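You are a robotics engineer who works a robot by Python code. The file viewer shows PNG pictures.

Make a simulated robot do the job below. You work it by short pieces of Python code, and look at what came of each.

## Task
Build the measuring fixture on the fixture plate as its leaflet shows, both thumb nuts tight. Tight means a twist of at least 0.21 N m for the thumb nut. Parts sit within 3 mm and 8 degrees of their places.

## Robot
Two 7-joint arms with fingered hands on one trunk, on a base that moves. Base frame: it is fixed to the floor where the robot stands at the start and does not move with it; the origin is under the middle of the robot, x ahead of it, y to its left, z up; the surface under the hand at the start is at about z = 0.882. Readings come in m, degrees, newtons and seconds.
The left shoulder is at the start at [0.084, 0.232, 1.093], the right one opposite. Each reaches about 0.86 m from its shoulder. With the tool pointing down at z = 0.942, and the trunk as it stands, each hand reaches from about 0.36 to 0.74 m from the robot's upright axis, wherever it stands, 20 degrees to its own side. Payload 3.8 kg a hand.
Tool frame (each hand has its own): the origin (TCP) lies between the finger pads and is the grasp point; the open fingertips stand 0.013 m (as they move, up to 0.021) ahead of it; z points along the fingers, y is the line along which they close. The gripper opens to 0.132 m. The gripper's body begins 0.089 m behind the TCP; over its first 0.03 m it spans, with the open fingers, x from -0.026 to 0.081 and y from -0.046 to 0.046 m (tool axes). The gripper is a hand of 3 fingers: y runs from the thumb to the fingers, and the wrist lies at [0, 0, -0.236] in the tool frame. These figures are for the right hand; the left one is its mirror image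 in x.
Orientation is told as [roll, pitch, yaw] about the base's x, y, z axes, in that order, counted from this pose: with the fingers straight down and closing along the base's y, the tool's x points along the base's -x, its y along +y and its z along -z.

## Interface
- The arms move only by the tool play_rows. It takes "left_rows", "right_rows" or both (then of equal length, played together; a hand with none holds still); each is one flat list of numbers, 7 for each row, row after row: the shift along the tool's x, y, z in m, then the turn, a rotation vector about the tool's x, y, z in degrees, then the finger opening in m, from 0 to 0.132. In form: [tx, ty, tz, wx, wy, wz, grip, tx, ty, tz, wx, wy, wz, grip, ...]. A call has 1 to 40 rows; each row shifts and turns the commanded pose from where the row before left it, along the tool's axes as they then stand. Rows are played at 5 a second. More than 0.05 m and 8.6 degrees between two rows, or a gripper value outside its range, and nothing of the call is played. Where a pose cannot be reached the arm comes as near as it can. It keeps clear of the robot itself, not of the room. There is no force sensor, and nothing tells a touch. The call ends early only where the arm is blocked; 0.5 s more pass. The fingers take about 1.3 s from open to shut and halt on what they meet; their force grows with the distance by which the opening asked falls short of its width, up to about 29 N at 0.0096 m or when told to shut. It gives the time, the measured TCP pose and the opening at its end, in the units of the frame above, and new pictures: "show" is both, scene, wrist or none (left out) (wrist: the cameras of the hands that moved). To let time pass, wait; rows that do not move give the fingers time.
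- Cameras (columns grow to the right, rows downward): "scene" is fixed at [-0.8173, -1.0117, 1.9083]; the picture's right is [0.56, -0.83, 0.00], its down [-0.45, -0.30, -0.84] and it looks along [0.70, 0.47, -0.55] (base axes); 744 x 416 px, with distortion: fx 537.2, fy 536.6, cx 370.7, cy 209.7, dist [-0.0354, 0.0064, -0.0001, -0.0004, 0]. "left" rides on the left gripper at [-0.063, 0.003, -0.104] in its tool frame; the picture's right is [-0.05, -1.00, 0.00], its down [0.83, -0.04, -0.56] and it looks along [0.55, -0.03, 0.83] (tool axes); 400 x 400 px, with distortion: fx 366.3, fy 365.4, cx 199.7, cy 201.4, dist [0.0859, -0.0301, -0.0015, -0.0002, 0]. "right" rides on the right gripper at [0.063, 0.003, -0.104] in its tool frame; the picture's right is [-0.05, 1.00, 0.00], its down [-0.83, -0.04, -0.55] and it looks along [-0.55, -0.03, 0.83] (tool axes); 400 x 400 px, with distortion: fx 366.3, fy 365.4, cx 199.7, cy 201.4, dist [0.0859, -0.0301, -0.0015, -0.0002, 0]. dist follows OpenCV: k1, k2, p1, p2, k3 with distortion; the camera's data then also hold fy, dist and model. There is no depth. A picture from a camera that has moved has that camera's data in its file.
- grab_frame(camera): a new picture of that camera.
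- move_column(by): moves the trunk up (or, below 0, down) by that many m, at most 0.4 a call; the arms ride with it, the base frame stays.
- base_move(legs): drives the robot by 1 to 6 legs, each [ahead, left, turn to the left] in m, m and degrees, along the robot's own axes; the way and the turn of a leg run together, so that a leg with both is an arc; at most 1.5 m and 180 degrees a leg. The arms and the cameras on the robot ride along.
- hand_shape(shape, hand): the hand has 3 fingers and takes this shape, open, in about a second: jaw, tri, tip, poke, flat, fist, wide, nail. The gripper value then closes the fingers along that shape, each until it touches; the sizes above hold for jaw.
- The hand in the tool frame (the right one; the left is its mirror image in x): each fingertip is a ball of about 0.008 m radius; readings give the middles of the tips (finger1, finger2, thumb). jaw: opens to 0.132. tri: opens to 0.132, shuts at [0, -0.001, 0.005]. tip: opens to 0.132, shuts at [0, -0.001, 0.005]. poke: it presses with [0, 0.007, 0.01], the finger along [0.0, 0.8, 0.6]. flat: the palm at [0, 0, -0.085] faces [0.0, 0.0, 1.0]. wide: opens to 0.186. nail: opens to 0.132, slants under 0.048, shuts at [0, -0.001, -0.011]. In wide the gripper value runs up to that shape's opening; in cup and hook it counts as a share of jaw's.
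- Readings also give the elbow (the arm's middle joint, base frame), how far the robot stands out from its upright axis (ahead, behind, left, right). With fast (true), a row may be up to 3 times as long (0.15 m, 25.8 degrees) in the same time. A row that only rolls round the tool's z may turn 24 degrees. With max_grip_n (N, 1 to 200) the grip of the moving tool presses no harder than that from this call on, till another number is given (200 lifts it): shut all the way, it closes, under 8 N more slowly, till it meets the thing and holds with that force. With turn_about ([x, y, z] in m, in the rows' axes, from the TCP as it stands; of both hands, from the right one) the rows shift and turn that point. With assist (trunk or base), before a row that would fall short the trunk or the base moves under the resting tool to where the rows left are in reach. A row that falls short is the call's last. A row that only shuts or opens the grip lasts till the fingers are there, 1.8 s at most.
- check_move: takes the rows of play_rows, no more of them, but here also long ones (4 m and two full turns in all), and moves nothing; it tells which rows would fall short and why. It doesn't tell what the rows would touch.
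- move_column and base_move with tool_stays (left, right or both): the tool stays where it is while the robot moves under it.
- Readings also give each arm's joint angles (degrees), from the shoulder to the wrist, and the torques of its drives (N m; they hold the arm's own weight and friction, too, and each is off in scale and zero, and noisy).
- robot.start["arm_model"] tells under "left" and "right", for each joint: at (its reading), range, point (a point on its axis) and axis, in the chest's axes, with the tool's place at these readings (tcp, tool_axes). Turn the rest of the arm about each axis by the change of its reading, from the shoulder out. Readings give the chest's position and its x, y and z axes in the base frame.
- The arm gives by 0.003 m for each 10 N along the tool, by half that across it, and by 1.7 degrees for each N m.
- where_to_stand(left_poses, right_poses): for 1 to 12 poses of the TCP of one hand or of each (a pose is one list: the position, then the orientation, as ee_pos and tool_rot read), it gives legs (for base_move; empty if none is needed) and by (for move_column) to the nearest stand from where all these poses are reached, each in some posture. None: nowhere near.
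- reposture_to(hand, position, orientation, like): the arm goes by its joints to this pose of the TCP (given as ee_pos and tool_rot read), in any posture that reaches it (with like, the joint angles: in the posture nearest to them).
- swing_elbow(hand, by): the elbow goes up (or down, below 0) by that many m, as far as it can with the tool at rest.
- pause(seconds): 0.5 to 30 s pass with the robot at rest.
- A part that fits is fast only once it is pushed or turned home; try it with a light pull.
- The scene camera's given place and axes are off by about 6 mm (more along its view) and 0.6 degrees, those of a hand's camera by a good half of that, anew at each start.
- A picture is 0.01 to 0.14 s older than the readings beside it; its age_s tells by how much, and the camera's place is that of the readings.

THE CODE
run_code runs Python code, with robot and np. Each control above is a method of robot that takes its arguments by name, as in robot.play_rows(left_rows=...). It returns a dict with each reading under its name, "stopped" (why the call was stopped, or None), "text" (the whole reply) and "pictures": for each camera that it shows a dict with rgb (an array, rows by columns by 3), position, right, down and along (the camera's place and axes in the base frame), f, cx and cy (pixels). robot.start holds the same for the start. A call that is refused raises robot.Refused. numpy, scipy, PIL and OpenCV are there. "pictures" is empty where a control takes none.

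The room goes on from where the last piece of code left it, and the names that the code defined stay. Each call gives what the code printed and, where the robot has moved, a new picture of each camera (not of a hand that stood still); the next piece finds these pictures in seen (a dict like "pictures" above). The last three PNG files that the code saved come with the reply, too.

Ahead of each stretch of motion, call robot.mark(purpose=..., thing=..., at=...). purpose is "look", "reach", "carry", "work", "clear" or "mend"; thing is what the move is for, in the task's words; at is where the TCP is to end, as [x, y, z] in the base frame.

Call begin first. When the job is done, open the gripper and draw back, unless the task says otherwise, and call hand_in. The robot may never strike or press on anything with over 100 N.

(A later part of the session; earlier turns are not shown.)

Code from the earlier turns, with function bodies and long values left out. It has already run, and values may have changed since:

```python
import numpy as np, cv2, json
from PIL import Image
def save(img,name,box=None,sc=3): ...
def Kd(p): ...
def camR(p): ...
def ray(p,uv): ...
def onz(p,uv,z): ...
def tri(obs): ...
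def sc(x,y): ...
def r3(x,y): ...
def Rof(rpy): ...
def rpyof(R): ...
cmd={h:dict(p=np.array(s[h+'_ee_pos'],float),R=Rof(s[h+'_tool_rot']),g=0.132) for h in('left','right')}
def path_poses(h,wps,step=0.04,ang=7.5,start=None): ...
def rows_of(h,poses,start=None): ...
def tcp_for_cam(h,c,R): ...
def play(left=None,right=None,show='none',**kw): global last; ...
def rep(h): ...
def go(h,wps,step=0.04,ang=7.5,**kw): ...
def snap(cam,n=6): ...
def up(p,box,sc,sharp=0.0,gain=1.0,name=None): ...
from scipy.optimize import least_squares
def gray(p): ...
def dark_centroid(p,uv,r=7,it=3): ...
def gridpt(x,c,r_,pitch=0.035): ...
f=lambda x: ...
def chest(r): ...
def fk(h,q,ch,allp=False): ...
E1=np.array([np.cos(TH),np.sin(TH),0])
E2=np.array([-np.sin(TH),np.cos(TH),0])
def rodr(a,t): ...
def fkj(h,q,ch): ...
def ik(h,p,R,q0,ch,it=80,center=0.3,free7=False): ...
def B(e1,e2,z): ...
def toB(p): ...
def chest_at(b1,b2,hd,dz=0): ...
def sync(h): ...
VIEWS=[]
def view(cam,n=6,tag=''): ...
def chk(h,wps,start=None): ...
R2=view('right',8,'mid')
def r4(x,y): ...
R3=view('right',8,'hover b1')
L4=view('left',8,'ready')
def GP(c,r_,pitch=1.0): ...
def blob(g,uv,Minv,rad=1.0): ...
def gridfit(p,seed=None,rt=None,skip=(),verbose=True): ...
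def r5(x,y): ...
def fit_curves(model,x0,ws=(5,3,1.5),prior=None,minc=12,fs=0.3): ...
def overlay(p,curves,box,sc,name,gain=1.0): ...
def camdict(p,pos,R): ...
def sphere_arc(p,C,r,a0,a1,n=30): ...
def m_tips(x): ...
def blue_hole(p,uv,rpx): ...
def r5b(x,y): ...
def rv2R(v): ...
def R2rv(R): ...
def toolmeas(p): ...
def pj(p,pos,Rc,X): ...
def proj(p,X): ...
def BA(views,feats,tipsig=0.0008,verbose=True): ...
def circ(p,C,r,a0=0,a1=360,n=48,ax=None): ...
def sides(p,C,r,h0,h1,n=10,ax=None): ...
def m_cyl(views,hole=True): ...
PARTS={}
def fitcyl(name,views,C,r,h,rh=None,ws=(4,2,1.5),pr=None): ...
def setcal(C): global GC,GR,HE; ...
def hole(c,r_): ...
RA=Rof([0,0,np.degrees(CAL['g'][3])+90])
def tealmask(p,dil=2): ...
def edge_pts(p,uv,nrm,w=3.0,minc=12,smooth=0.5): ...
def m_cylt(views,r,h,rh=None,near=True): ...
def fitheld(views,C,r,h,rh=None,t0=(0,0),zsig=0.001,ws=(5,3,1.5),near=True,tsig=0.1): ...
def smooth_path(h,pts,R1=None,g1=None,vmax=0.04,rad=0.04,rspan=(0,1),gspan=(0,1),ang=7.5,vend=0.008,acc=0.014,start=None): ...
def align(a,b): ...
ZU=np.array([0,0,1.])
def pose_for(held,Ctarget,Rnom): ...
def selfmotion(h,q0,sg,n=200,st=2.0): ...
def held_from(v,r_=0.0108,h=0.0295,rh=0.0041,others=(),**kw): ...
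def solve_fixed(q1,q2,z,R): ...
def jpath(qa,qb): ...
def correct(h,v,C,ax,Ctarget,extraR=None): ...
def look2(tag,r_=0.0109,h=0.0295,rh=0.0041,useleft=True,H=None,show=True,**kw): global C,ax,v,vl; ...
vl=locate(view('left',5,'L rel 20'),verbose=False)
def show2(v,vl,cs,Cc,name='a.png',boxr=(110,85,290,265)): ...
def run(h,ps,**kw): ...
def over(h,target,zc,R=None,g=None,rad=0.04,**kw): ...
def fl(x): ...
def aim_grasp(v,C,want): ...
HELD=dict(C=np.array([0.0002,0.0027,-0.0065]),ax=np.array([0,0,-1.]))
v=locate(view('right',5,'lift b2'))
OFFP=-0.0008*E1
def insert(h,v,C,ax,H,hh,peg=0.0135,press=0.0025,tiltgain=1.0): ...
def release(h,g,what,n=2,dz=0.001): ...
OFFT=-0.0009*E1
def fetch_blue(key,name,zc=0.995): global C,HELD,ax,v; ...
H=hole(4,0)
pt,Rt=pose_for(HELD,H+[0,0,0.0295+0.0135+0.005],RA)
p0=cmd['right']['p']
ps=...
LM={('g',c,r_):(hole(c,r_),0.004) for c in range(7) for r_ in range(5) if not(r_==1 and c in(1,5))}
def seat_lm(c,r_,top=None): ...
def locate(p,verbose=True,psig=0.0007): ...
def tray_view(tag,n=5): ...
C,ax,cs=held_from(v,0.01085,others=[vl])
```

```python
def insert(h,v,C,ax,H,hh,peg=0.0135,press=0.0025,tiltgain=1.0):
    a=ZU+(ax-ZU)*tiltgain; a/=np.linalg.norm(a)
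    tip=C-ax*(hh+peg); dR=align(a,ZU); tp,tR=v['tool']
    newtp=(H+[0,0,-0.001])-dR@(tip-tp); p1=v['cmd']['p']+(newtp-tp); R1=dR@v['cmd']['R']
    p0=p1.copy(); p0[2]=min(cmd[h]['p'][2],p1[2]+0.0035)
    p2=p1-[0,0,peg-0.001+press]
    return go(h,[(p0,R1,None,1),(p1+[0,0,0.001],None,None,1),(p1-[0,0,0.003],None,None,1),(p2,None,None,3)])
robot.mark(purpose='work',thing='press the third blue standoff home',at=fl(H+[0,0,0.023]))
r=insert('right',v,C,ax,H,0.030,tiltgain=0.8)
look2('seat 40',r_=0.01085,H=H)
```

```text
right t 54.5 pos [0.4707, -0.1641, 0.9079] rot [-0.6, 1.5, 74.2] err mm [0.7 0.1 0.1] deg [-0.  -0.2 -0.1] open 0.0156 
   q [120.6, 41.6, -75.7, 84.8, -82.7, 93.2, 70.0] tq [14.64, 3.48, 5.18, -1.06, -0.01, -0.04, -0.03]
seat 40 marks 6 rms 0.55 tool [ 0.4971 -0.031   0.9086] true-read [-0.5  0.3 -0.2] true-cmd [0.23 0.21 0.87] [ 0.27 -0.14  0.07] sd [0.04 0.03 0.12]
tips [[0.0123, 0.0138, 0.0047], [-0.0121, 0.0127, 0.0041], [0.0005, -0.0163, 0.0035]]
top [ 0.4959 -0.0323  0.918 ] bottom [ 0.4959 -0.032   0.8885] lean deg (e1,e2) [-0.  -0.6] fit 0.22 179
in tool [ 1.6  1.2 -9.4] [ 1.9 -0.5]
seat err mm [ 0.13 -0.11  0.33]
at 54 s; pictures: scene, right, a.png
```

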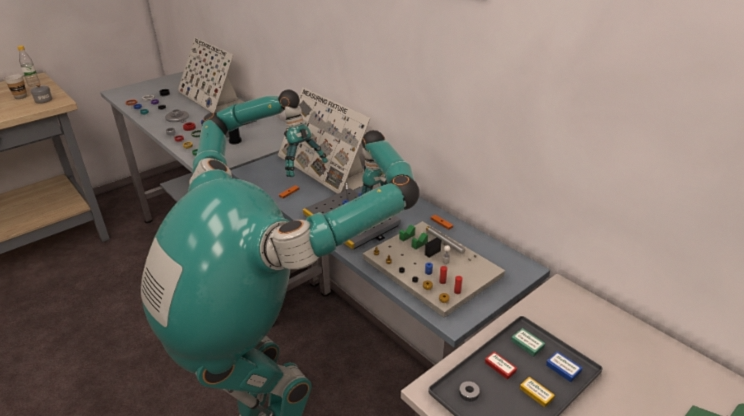

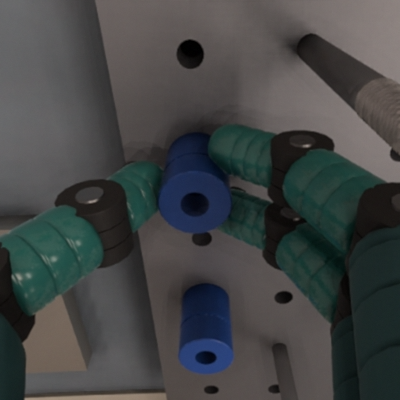

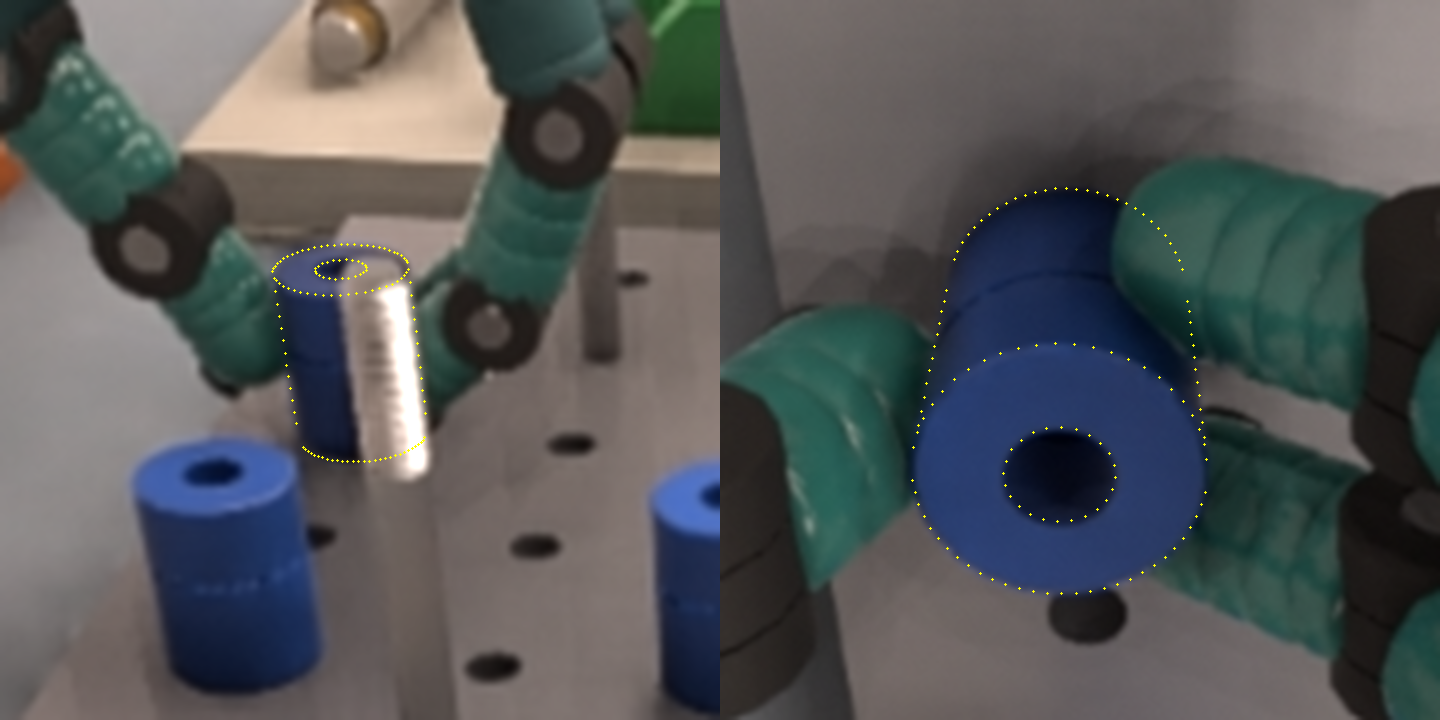

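```python
def release(h,g,what,dz=0.001):
    robot.mark(purpose='clear',thing=what,at=fl(cmd[h]['p']+[0,0,0.05]))
    return go(h,[(cmd[h]['p']+[0,0,dz],None,g,1),(None,None,g,2)])
def lift_path(h,pts_,R,dz=(0.008,0.018),rad=0.035,**kw):
    c=cmd[h]; ps=[(c['p']+[0,0,d],c['R'],c['g']) for d in dz]
    kw.setdefault('rspan',(0.1,0.9))
    return ps+smooth_path(h,pts_,R,rad=rad,start=dict(p=ps[-1][0],R=ps[-1][1],g=c['g']),**kw)
release('right',0.035,'third blue standoff'); seat_lm(4,0,0.0299)
fetch_blue('b4','fourth blue standoff')
LM[('t','b4')]=(np.r_[PARTS['b4'][:2],0.8824],0.0041)
H=hole(4,2); HELD['C']=np.array([0,0.002,-0.0075]); OFFP=-0.0005*E1
robot.mark(purpose='carry',thing='fourth blue standoff',at=fl(H+[0,0,0.023]))
pt,Rt=pose_for(HELD,H+[0,0,0.0295+0.0135+0.005],RA); p0=cmd['right']['p']
ps=lift_path('right',[np.r_[p0[:2],0.97],B(.40,-.075,0.975),np.r_[(pt-OFFP)[:2],0.965],pt-OFFP],Rt,rad=0.03)
print([np.round(toB(q[0]),3).tolist() for q in ps])
r=run('right',ps)
look2('hover 42',r_=0.01085,H=H)
```

```text
right t 55.5 pos [0.4706, -0.164, 0.9077] rot [-0.5, 1.5, 74.2] err mm [ 0.6  0.2 -1.1] deg [-0.  -0.1 -0.1] open 0.0338 
   q [120.6, 41.5, -75.7, 84.8, -82.6, 93.2, 70.0] tq [15.98, 4.76, 6.1, -0.69, -0.09, 0.02, 0.09]
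right t 58.9 pos [0.286, -0.4737, 0.9269] rot [0.0, 0.0, 74.4] err mm [ 0.9  0.  -0.1] deg [ 0.  -0.   0.1] open 0.0358 
   q [103.2, 101.9, -68.6, 114.0, -75.0, 89.3, 37.9] tq [8.31, 4.74, 6.26, -1.57, 0.05, 0.13, 0.1]
pre b4 marks 3 rms 0.14 tool [ 0.4016 -0.3797  0.9275] true-read [-1.  -0.5 -0.4] true-cmd [-0.79 -0.61  0.53] [-0.01  0.07  0.03] sd [0.26 0.43 0.49]
   tips [[0.012, 0.0255, 0.005], [-0.0115, 0.0249, 0.0049], [0.0, -0.0269, 0.0039]]
top [ 0.3989 -0.379   0.9123] bottom [ 0.3989 -0.379   0.8828] lean deg (e1,e2) [ 0.  -0.1] fit 0.25 132
part in tool [-0.6705  2.7586 15.2234]
right t 62.1 pos [0.2851, -0.4745, 0.906] rot [0.1, 0.0, 74.4] err mm [-0.1 -1.5  0.7] deg [0.  0.1 0.1] open 0.0148 
   q [100.8, 101.5, -69.6, 114.7, -76.7, 86.4, 38.1] tq [8.58, 5.15, 6.57, -1.87, -0.26, -0.32, 0.02]
[[0.402, -0.378, 0.913], [0.402, -0.378, 0.923], [0.402, -0.378, 0.931], [0.402, -0.377, 0.951], [0.402, -0.353, 0.97], [0.402, -0.316, 0.971], [0.402, -0.279, 0.972], [0.401, -0.242, 0.972], [0.401, -0.205, 0.973], [0.401, -0.168, 0.973], [0.4, -0.131, 0.974], [0.401, -0.095, 0.974], [0.41, -0.059, 0.971], [0.424, -0.035, 0.956], [0.426, -0.032, 0.936], [0.426, -0.032, 0.929]]
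right t 65.9 pos [0.4043, -0.1462, 0.9285] rot [0.0, 0.0, 74.4] err mm [ 2.5 -0.4 -0.2] deg [ 0.  -0.   0.1] open 0.0159 
   q [120.9, 46.8, -73.4, 101.3, -79.0, 92.6, 81.8] tq [14.77, 4.75, 6.65, -1.1, 0.06, 0.01, 0.01]
hover 42 marks 11 rms 0.66 tool [ 0.4281 -0.0324  0.9279] true-read [-0.3 -0.4 -0.7] true-cmd [ 1.82 -0.48 -0.81] [0.03 0.01 0.  ] sd [0.04 0.03 0.08]
tips [[0.012, 0.0131, 0.0048], [-0.0124, 0.0164, 0.0056], [-0.0007, -0.0139, 0.0021]]
top [ 0.4251 -0.0315  0.9344] bottom [ 0.4268 -0.0308  0.905 ] lean deg (e1,e2) [-3.3 -1.4] fit 0.17 187
in tool [-0.8  2.9 -6.5] [1.3 3.3]
seat err mm [ 3.07  1.07 16.79]
at 66 s; pictures: scene, right, a.png
```

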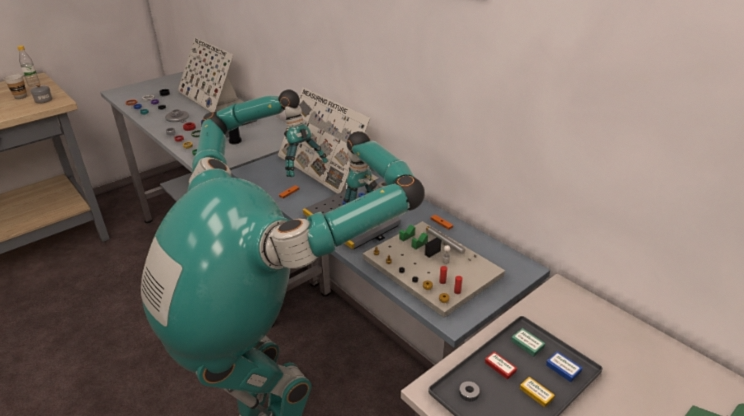

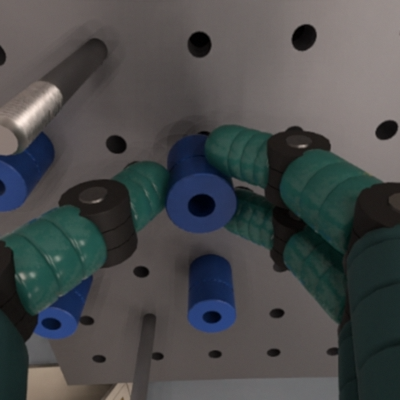

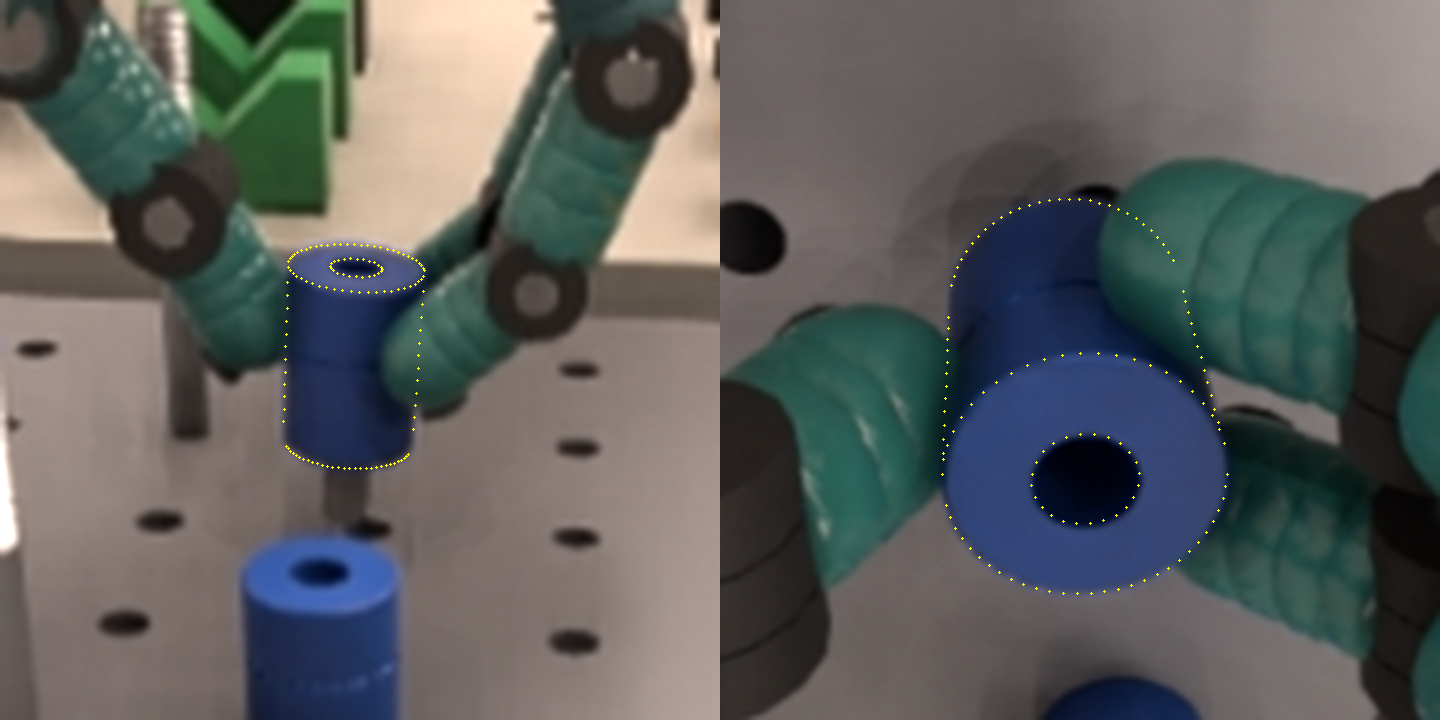

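```python
def to_mouth(h,v,C,ax,H,hh,peg=0.0135,gap=0.0015,tiltgain=1.0,n=2):
    a=ZU+(ax-ZU)*tiltgain; a/=np.linalg.norm(a)
    tip=C-ax*(hh+peg); dR=align(a,ZU); tp,tR=v['tool']
    newtp=(H+[0,0,gap])-dR@(tip-tp)
    return go(h,[(v['cmd']['p']+(newtp-tp),dR@v['cmd']['R'],None,n)])
to_mouth('right',v,C,ax,H,0.030,tiltgain=0.9)
look2('mouth 42',r_=0.01085,H=H,show=False)
e=C-ax*0.0435-H; print('tip',toB(e)*1000)
if np.linalg.norm(e[:2])<0.002:
    robot.mark(purpose='work',thing='press the fourth blue standoff home',at=fl(H+[0,0,0.023]))
    r=insert('right',v,C,ax,H,0.030,tiltgain=0.0)
    look2('seat 42',r_=0.01085,H=H)
```

```text
right t 66.7 pos [0.4015, -0.147, 0.9282] rot [2.9, 1.5, 74.4] err mm [ 1.8 -1.1  0.9] deg [-0.3  0.   0. ] open 0.0159 
   q [121.0, 45.4, -73.7, 98.5, -76.8, 94.6, 80.6] tq [15.69, 3.7, 6.24, -1.1, 0.04, 0.09, 0.06]
mouth 42 marks 12 rms 0.59 tool [ 0.4254 -0.0326  0.9271] true-read [-0.5  0.1 -1. ] true-cmd [ 1.07 -0.1  -0.24] [-0.18 -0.04  0.03] sd [0.03 0.02 0.06]
tips [[0.012, 0.0131, 0.0048], [-0.0124, 0.0164, 0.0056], [-0.0007, -0.0139, 0.0021]]
top [ 0.4228 -0.0316  0.9337] bottom [ 0.4229 -0.0317  0.9042] lean deg (e1,e2) [-0.3  0.1] fit 0.18 190
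in tool [-0.8  2.9 -6.5] [1.3 3.2]
seat err mm [-0.82  0.21 16.06]
tip [-0.746   0.1768  2.0623]
right t 68.4 pos [0.4024, -0.1465, 0.9111] rot [2.8, 1.5, 74.3] err mm [ 2.  -0.2  1.8] deg [-0.3 -0.1 -0.1] open 0.0159 
   q [121.0, 45.5, -75.8, 99.1, -77.4, 92.4, 80.5] tq [13.55, 3.35, 5.14, -1.04, 0.04, -0.05, -0.01]
seat 42 marks 9 rms 1.29 tool [ 0.4264 -0.0329  0.9108] true-read [-0.  -0.2 -0.1] true-cmd [ 1.37 -0.25  1.54] [-0.12 -0.14  0.  ] sd [0.03 0.03 0.08]
tips [[0.012, 0.0131, 0.0048], [-0.0124, 0.0163, 0.0033], [-0.0007, -0.0139, 0.0021]]
top [ 0.424  -0.0321  0.918 ] bottom [ 0.424  -0.0319  0.8885] lean deg (e1,e2) [-0.  -0.5] fit 0.22 169
in tool [-0.6  2.8 -7.1] [1.9 2.9]
seat err mm [0.23 0.04 0.37]
at 68 s; pictures: scene, right, a.png
```

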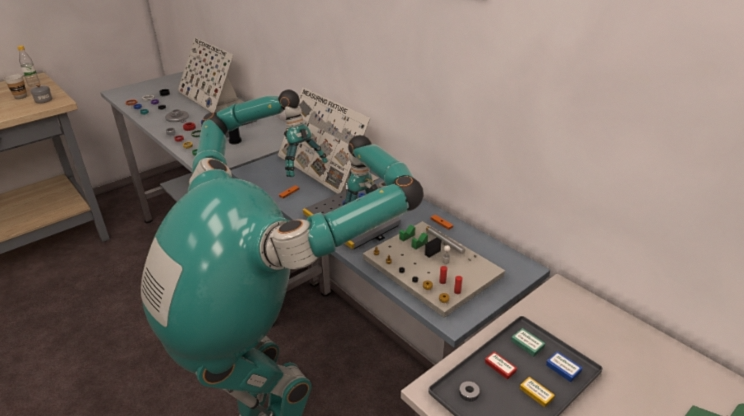

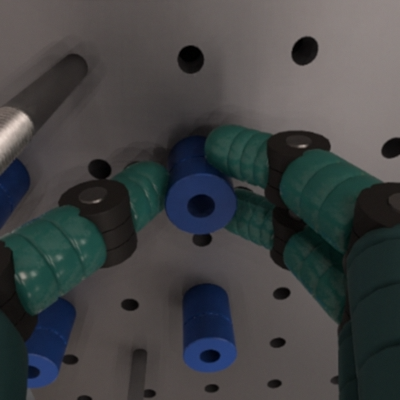

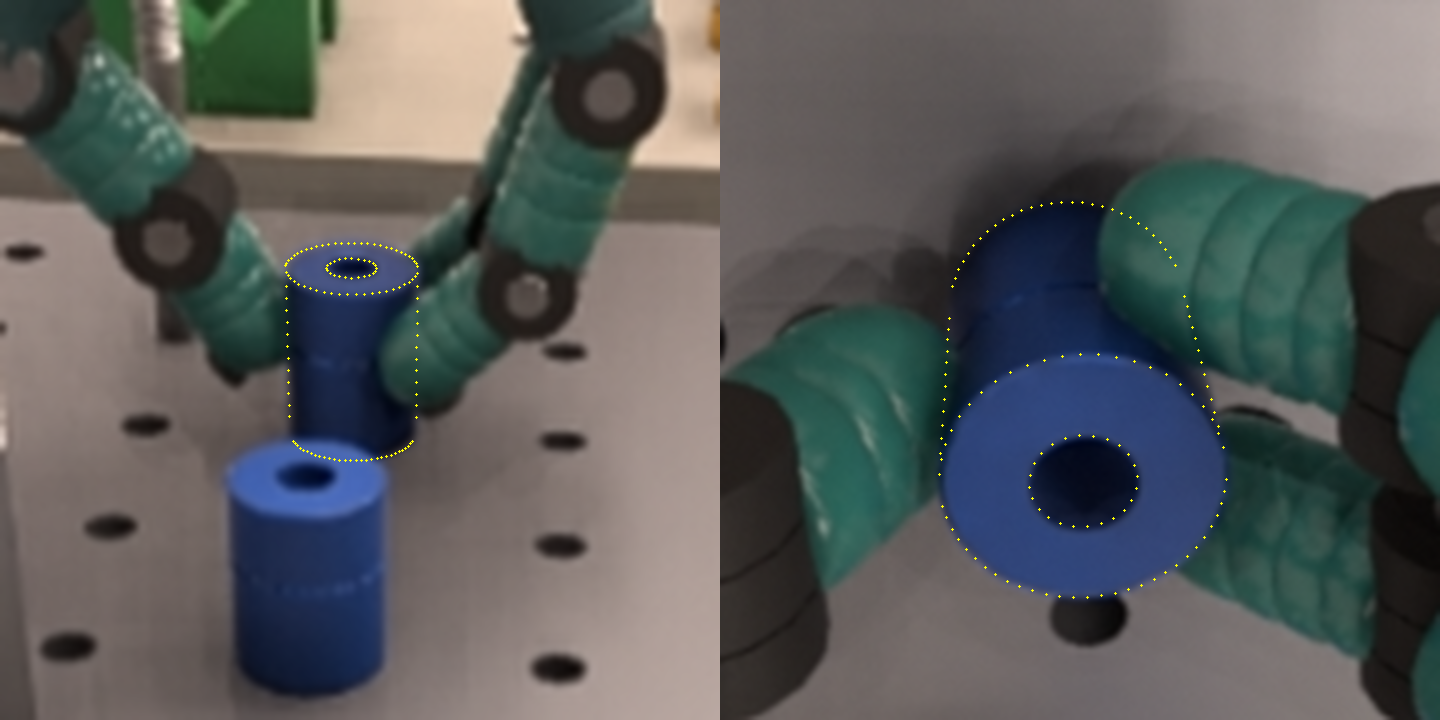

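```python
release('right',0.035,'fourth blue standoff'); seat_lm(4,2,0.0299)
g1=B(.3437,-.2111,0.8925)
tg=np.r_[g1[:2],0.917]+0.0025*E1
robot.mark(purpose='reach',thing='first brass locating pin',at=fl(tg-[0,0,0.021]))
p0=cmd['right']['p']
ps=smooth_path('right',[np.r_[p0[:2],0.955],B(.385,-.06,0.962),np.r_[(tg-OFFT)[:2],0.955],tg-OFFT],RA,0.03,rad=0.03,rspan=(0.15,0.85),gspan=(0.3,0.8))
print([np.round(toB(q[0]),3).tolist() for q in ps])
r=run('right',ps)
v=tray_view('pre g1'); up(v,(130,90,270,230),7,0.3,1.3,name='a.png')
```

```text
right t 69.5 pos [0.4035, -0.148, 0.91] rot [2.9, 1.5, 74.2] err mm [ 3.1 -1.7 -0.3] deg [-0.3  0.  -0.2] open 0.0358 
   q [120.9, 45.5, -75.9, 99.1, -77.5, 92.3, 80.5] tq [15.17, 3.89, 6.52, -0.98, 0.12, 0.08, 0.01]
[[0.425, -0.033, 0.918], [0.424, -0.033, 0.937], [0.405, -0.046, 0.958], [0.383, -0.074, 0.961], [0.373, -0.109, 0.96], [0.364, -0.144, 0.958], [0.355, -0.179, 0.956], [0.348, -0.207, 0.944], [0.347, -0.211, 0.924], [0.347, -0.211, 0.917]]
right t 71.9 pos [0.2767, -0.2979, 0.9175] rot [-0.1, 0.1, 74.2] err mm [-0.5 -0.9  0.5] deg [-0.1 -0.1 -0.1] open 0.0311 
   q [113.2, 83.5, -69.6, 132.0, -74.8, 89.1, 75.1] tq [9.52, 3.82, 5.4, -1.78, -0.01, -0.01, -0.01]
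pre g1 marks 7 rms 0.37 tool [ 0.3472 -0.212   0.9167] true-read [-0.1 -0.1 -1. ] true-cmd [ 0.12 -0.86 -0.31] [-0.05 -0.1   0.01] sd [0.12 0.13 0.19]
   tips [[0.0112, 0.0221, 0.005], [-0.012, 0.0224, 0.0055], [0.0004, -0.0245, 0.0041]]
at 72 s; pictures: scene, right, a.png
```

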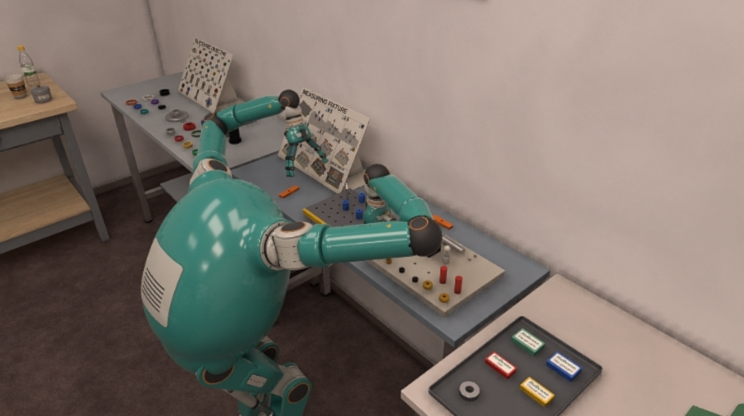

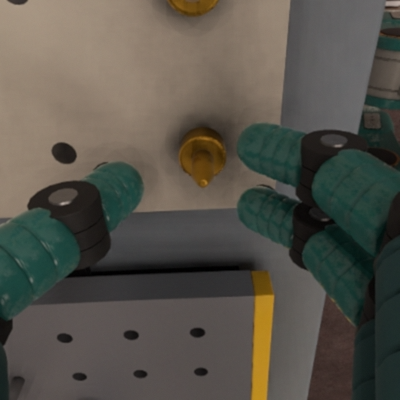

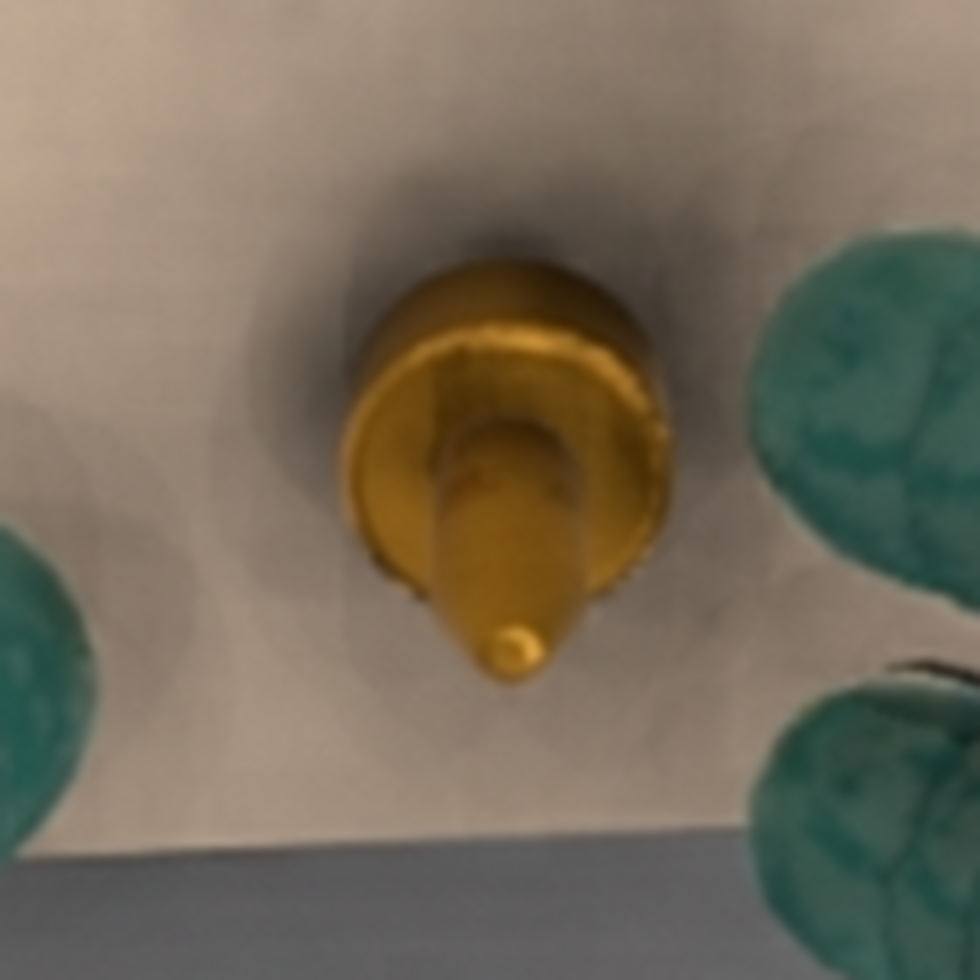

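```python
def pin_curves(p,C,ax,D):
    r,h,rp,ht,rt=D; out=[]
    out.append(circ(p,C-ax*h,r,110,250,24,ax))
    out.append(circ(p,C-ax*0.0007,r,35,85,10,ax)); out.append(circ(p,C-ax*0.0007,r,-85,-35,10,ax))
    out+=sides(p,C,r,-h*0.9,-h*0.15,6,ax)
    out+=sides(p,C,rp,0.004,0.011,8,ax)
    out.append(circ(p,C+ax*ht,rt,-70,70,10,ax))
    return [(p,u) for u in out]
vs=[v['cal'],R3['cal'],R2['cal'],L4['cal']]
m=lambda x:sum([pin_curves(p,x[:3],ZU,x[3:]) for p in vs],[])
x,e,n=fit_curves(m,np.r_[g1,0.009,0.010,0.0037,0.017,0.0016],ws=(3,2,1.5),minc=8); print(toB(x[:3]),x[3:]*1000,e,n)
PIN=x[3:].copy(); g1f=x[:3].copy()
a=overlay(v['cal'],[c[1] for c in m(x) if c[0] is v['cal']],(160,115,245,200),8,None,1.3)
b=overlay(L4['cal'],[c[1] for c in m(x) if c[0] is L4['cal']],(130,305,164,339),20,None,1.2)
Image.fromarray(np.concatenate([a,b],1)).save('a.png')
print('in tool',v['tool'][1].T@(g1f-v['tool'][0])*1000)
```

```text
[ 0.3438 -0.2109  0.8924] [ 8.7809  9.9128  3.8582 15.6939  2.5365] 0.11669350993161597 301
in tool [-1.0719  3.476  24.3086]
at 72 s; pictures: a.png
```

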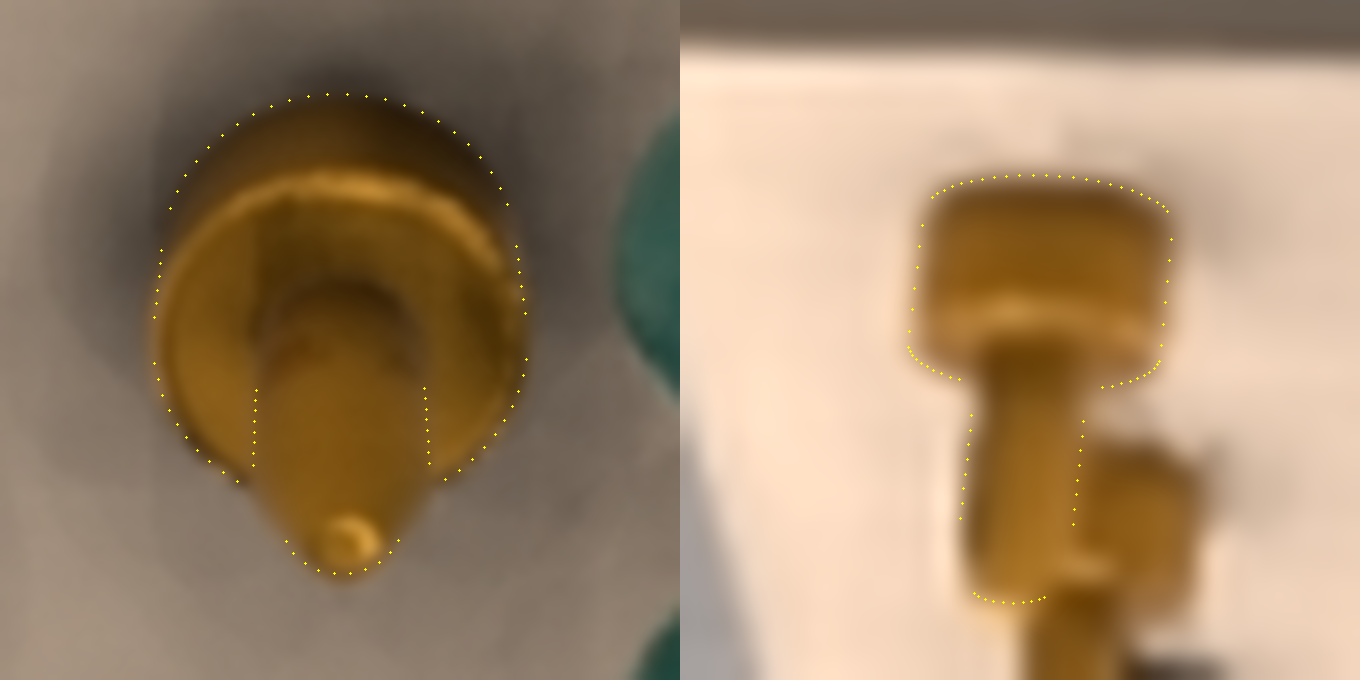

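```python
RS=rv2R(E2*np.radians(2))@RA
def aim_graspR(v,C,want,Rnew):
    dR=Rnew@v['cmd']['R'].T; tp,tR=v['tool']; return v['cmd']['p']+(np.array(C)-dR@tR@np.array(want)-tp)
pg=aim_graspR(v,g1f,[0.0,0.0025,0.0030],RS)
r=go('right',[(pg,RS,0.026,3),(None,None,0.018,1),(None,None,0.008,1),(None,None,0.008,1)])
v=tray_view('grip g1')
def fitgen(views,curves,C,ax,zsig=0.001,tsig=0.1,ws=(5,3,1.5),minc=6):
    t0=ax[:2]/ax[2]
    def m(x):
        a=np.array([x[3],x[4],1.]); a/=np.linalg.norm(a); return sum([curves(p['cal'],x[:3],a) for p in views],[])
    x,e,n=fit_curves(m,np.r_[C,t0],ws=ws,prior=lambda x:np.r_[(x[2]-C[2])/zsig*0.3,(x[3:5]-t0)/tsig*0.3],minc=minc)
    a=np.array([x[3],x[4],1.]); a/=np.linalg.norm(a)
    print('ref',toB(x[:3]),'lean deg (e1,e2)',np.round(np.degrees(toB(a)[:2]),1),'fit',round(e,2),n)
    return x[:3],a,m(x)
pinc=lambda p,C,ax:pin_curves(p,C,ax,PIN)
C,ax,cs=fitgen([v],pinc,g1f,ZU,zsig=0.0001); tp,tR=v['tool']; HELD=dict(C=tR.T@(C-tp),ax=tR.T@ax); print(HELD)
vl=locate(view('left',5,'L grip g1'),verbose=False); show2(v,vl,cs,C)
```

```text
right t 74.1 pos [0.2787, -0.2975, 0.8976] rot [1.8, 0.0, 74.4] err mm [ 2.  -1.7  2. ] deg [-0.1 -0.2  0.1] open 0.0136 
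   q [110.7, 82.2, -70.7, 131.2, -76.2, 88.0, 74.9] tq [8.42, 2.98, 3.95, -1.18, -0.23, 0.11, -0.03]
grip g1 marks 4 rms 0.36 tool [ 0.3467 -0.2098  0.8977] true-read [-1.6  0.6 -0.3] true-cmd [0.44 0.25 2.11] [ 0.05 -0.16  0.08] sd [0.13 0.15 0.21]
   tips [[0.0118, 0.013, 0.0039], [-0.0119, 0.0115, 0.0034], [-0.0004, -0.0133, 0.003]]
ref [ 0.3438 -0.2105  0.8924] lean deg (e1,e2) [-1.   1.5] fit 0.35 50
{'C': array([0.0007, 0.0028, 0.0054]), 'ax': array([-0.027 ,  0.0495, -0.9984])}
at 74 s; pictures: scene, right, a.png
```

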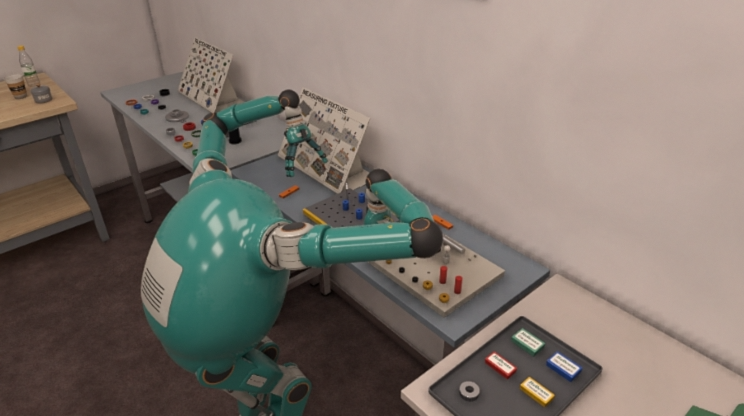

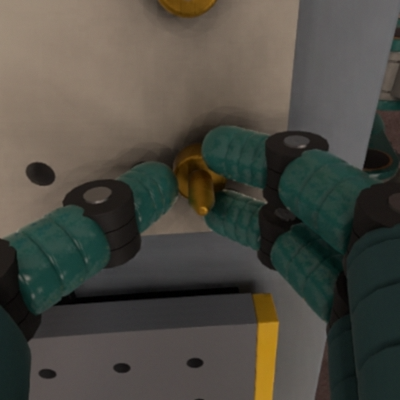

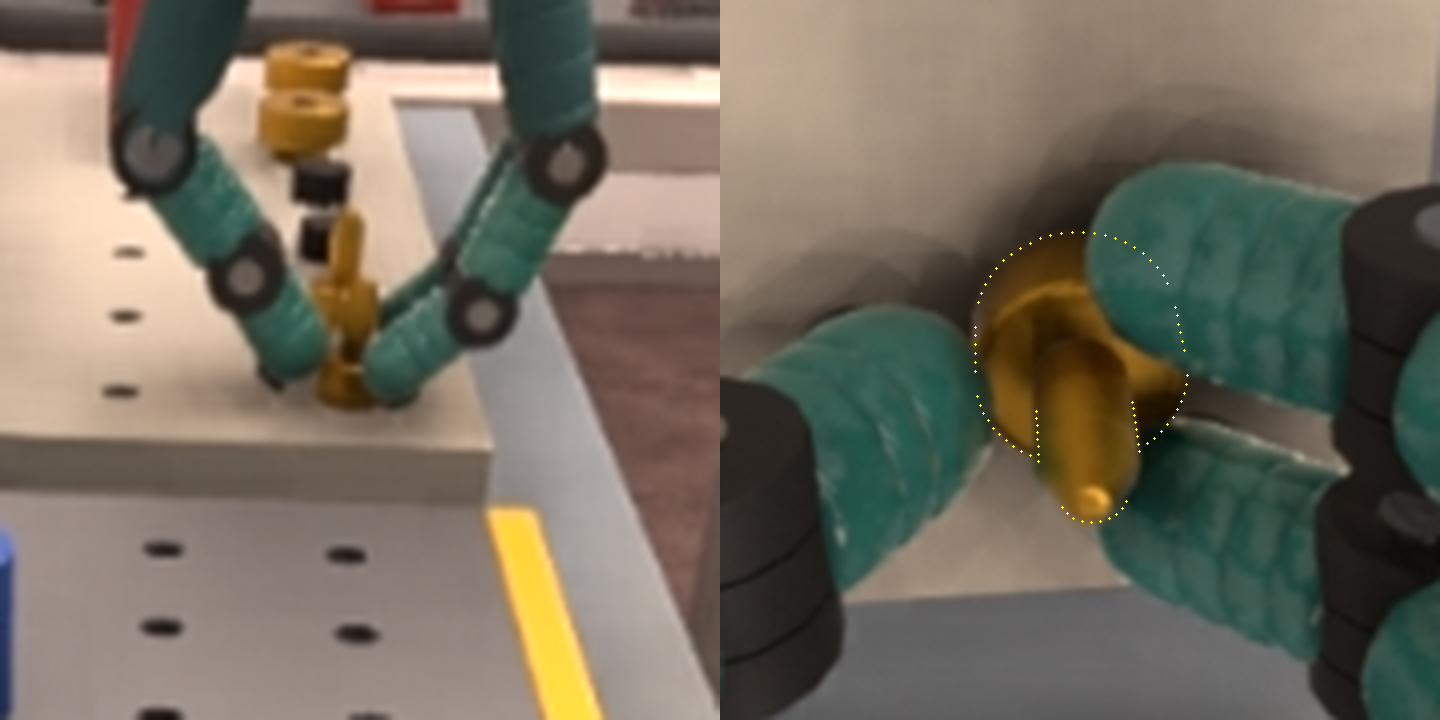

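```python
vl=locate(view('left',12,'L grip g1'),verbose=False)
tp,tR=v['tool']; cs=[]
for t in v['tips']:
    X=tp+tR@t; print(toB(X)); cs.append(sphere_arc(vl['cal'],X,0.008,0,360,30)); cs.append(proj(vl['cal'],np.array([np.r_[X[:2],0.8824]+E1*d for d in np.linspace(-0.008,0.008,17)])))
cs.append(circ(vl['cal'],g1f,0.009));cs.append(circ(vl['cal'],g1f-[0,0,0.01],0.009))
u=proj(vl['cal'],g1f).astype(int)
overlay(vl['cal'],cs,(u[0]-30,u[1]-20,u[0]+30,u[1]+30),20,None,1.2)
a=overlay(vl['cal'],cs,(u[0]-30,u[1]-20,u[0]+30,u[1]+30),20,None,1.2)[::-1,::-1]; Image.fromarray(a).save('a.png')
# nail geometry from the earlier side view
p=[x for x in VIEWS if x['tag']=='L hover 22'][0]; pr_=[x for x in VIEWS if x['tag']=='hover 22'][0]
tp,tR=pr_['tool']; cs=[]
for t in pr_['tips']:
    X=tp+tR@t; cs.append(sphere_arc(p['cal'],X,0.008,0,360,30)); cs.append(proj(p['cal'],np.array([X+[0,0,-0.008]+E1*d for d in np.linspace(-0.008,0.008,17)])))
u=proj(p['cal'],tp).astype(int)
a=overlay(p['cal'],cs,(u[0]-45,u[1]-30,u[0]+45,u[1]+35),14,None,1.4)[::-1,::-1]; Image.fromarray(a).save('b.png')
```

```text
[ 0.3336 -0.2216  0.8942]
[ 0.3351 -0.1979  0.8947]
[ 0.3599 -0.2094  0.8943]
at 74 s; pictures: a.png, b.png
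```

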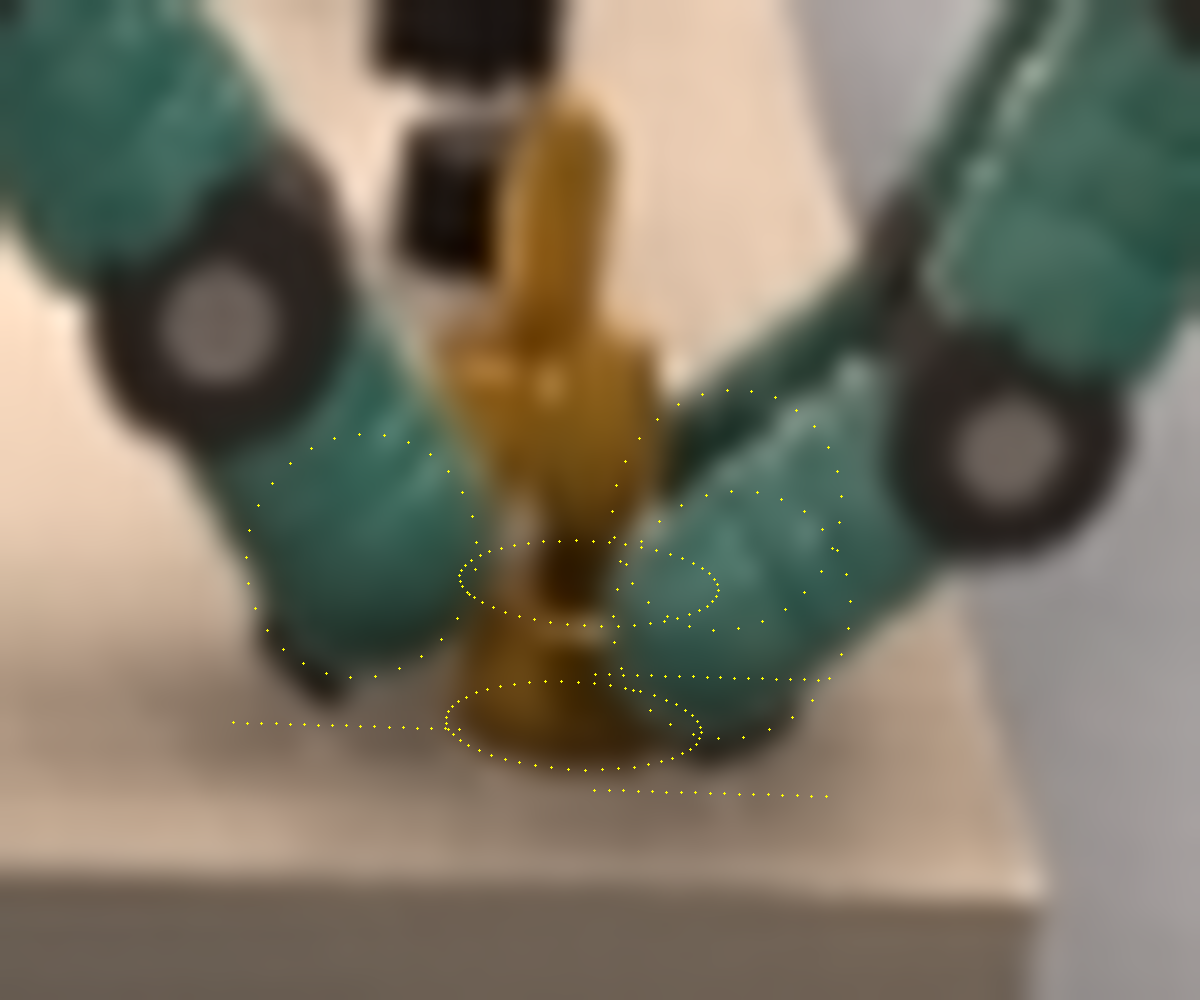

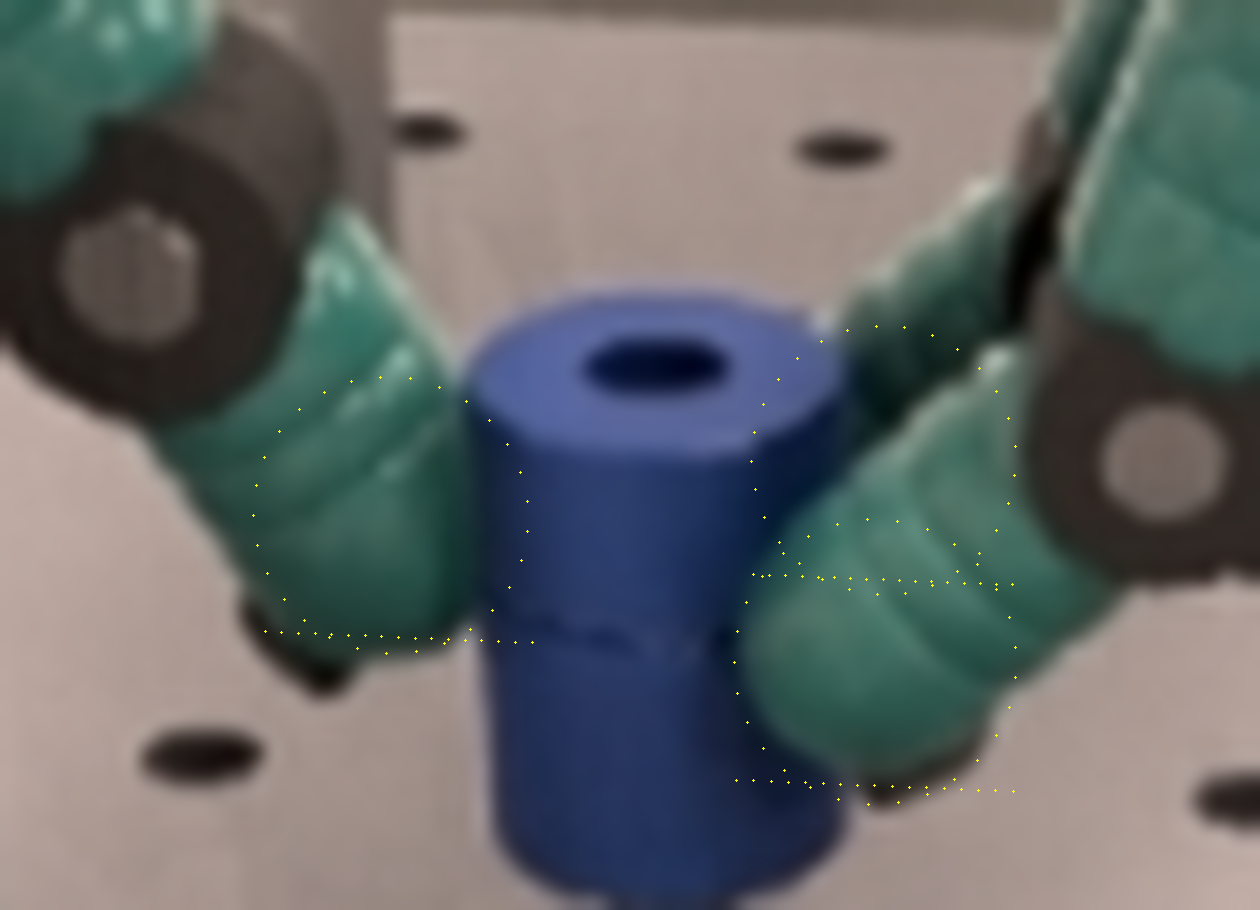

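```python
H=hole(2,0)+[0,0,0.0299]
robot.mark(purpose='carry',thing='first brass locating pin',at=fl(H+[0,0,0.015]))
def held_gen(v,curves,others=(),**kw):
    tp,tR=v['tool']; C,ax,cs=fitgen([v]+list(others),curves,tp+tR@HELD['C'],tR@HELD['ax'],**kw)
    HELD['C']=tR.T@(C-tp); HELD['ax']=tR.T@ax; print('in tool',np.round(HELD['C']*1000,1),np.round(np.degrees(HELD['ax'][:2]),1))
    return C,ax,cs
p0=cmd['right']['p'].copy(); VG=v
r=go('right',[(p0+[0,0,0.009],None,None,2)])
v=tray_view('lift g1'); vl=locate(view('left',8,'L lift g1'),verbose=False)
C,ax,cs=held_gen(v,pinc,zsig=0.0003); show2(v,vl,cs,C)
```

```text
right t 75.0 pos [0.2785, -0.2973, 0.9044] rot [1.8, 0.1, 74.3] err mm [ 1.8 -1.5 -0.2] deg [-0.2 -0.2 -0. ] open 0.0101 
   q [111.4, 82.4, -70.1, 131.0, -75.1, 88.8, 74.7] tq [10.55, 3.7, 5.48, -1.38, 0.08, 0.06, 0.01]
lift g1 marks 5 rms 0.39 tool [ 0.347  -0.2106  0.9046] true-read [-0.8  0.3 -0.6] true-cmd [ 0.76 -0.54  0.02] [-0.04 -0.16  0.01] sd [0.13 0.12 0.21]
   tips [[0.012, 0.0087, 0.0041], [-0.0121, 0.0091, 0.004], [0.0002, -0.0102, 0.0016]]
ref [ 0.3441 -0.2131  0.8993] lean deg (e1,e2) [ -1.2 -20.7] fit 0.1 28
in tool [2.5 2.8 5.4] [20.7  2.9]
at 75 s; pictures: scene, right, a.png
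```

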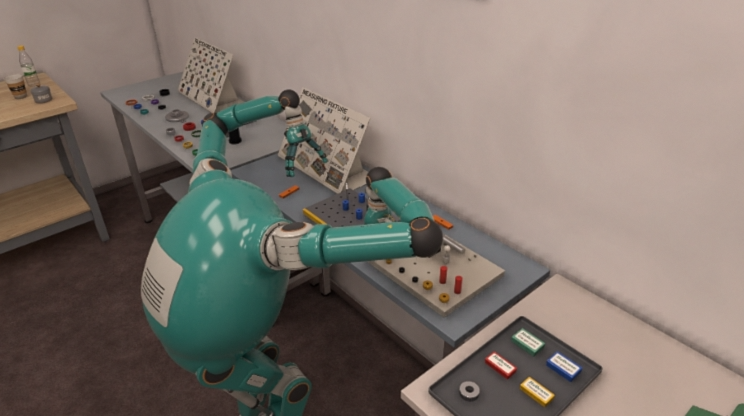

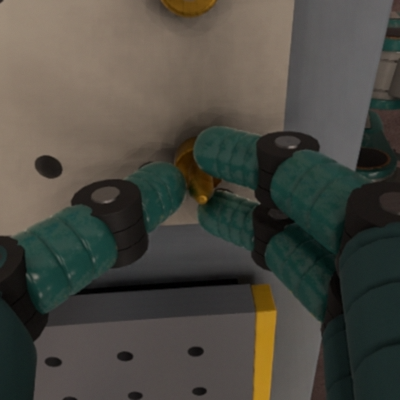

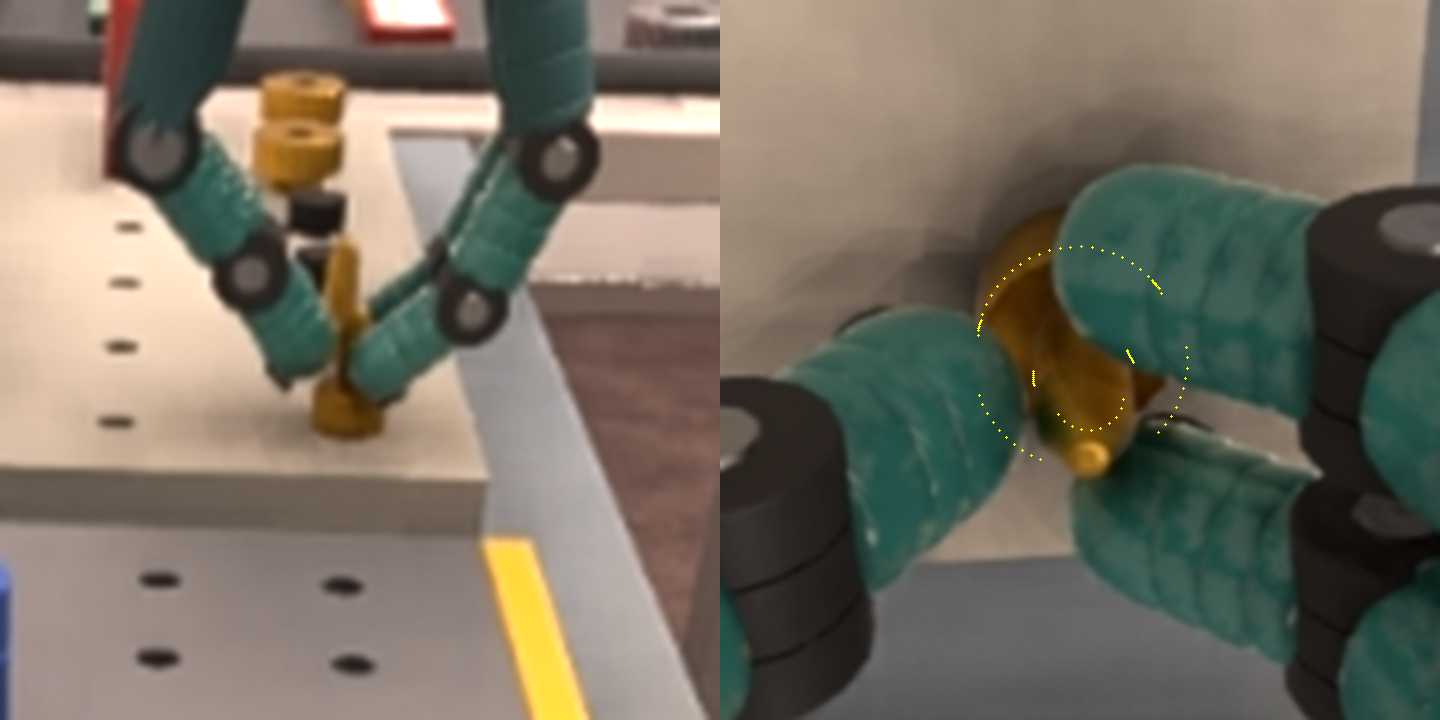

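```python
robot.mark(purpose='mend',thing='first brass locating pin: grip anew with the nails',at=fl(g1f+[0,0,0.02]))
p0=cmd['right']['p'].copy()
r=go('right',[(None,None,0.026,1),(np.r_[p0[:2],0.925],RA,0.04,2)])
last=robot.hand_shape(shape='nail',hand='right'); print(last['right_opening'],last['right_fingertips'],last['right_shape']); cmd['right']['g']=last['right_opening']
cmd['right']['g']=min(cmd['right']['g'],0.132)
r=go('right',[(None,None,0.028,1),(None,None,0.028,1)])
v=tray_view('nail g1'); vl=locate(view('left',8,'L nail g1'),verbose=False)
def sideview(v,vl,name='a.png',half=40,sc=14,zs=0.8824):
    tp,tR=v['tool']; cs=[]
    for t in v['tips']:
        X=tp+tR@t; cs.append(sphere_arc(vl['cal'],X,0.008,0,360,30))
        if zs: cs.append(proj(vl['cal'],np.array([np.r_[X[:2],zs]+E1*d for d in np.linspace(-0.008,0.008,9)])))
    u=np.clip(proj(vl['cal'],tp).astype(int),half,400-half)
    a=overlay(vl['cal'],cs,(u[0]-half,u[1]-half,u[0]+half,u[1]+half),sc,None,1.3)[::-1,::-1]; Image.fromarray(a).save(name)
sideview(v,vl)
```

```text
right t 76.5 pos [0.278, -0.295, 0.925] rot [0.2, 0.3, 74.2] err mm [1.3 0.8 0. ] deg [-0.2  0.3 -0.1] open 0.0398 
   q [113.6, 83.0, -68.3, 131.4, -73.4, 90.6, 75.5] tq [9.95, 2.57, 5.03, -1.89, 0.16, 0.06, 0.01]
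0.1307 [[0.0118, 0.0732, 0.0066], [-0.0118, 0.073, 0.0061], [0.0001, -0.0734, 0.0048]] nail
right t 79.7 pos [0.2781, -0.295, 0.9247] rot [0.2, 0.2, 74.2] err mm [ 1.4  0.8 -0.3] deg [-0.1  0.2 -0.1] open 0.0298 
   q [113.6, 82.9, -68.3, 131.4, -73.4, 90.6, 75.5] tq [10.03, 3.24, 5.26, -1.97, 0.07, 0.03, 0.03]
nail g1 marks 9 rms 0.26 tool [ 0.3466 -0.2098  0.9248] true-read [-1.2 -0.9 -0.8] true-cmd [ 0.32  0.3  -0.17] [-0.2   0.26 -0.04] sd [0.12 0.11 0.18]
   tips [[0.0122, 0.0226, -0.011], [-0.0121, 0.0221, -0.0104], [-0.0003, -0.0243, -0.0123]]
at 80 s; pictures: scene, right, a.png
```

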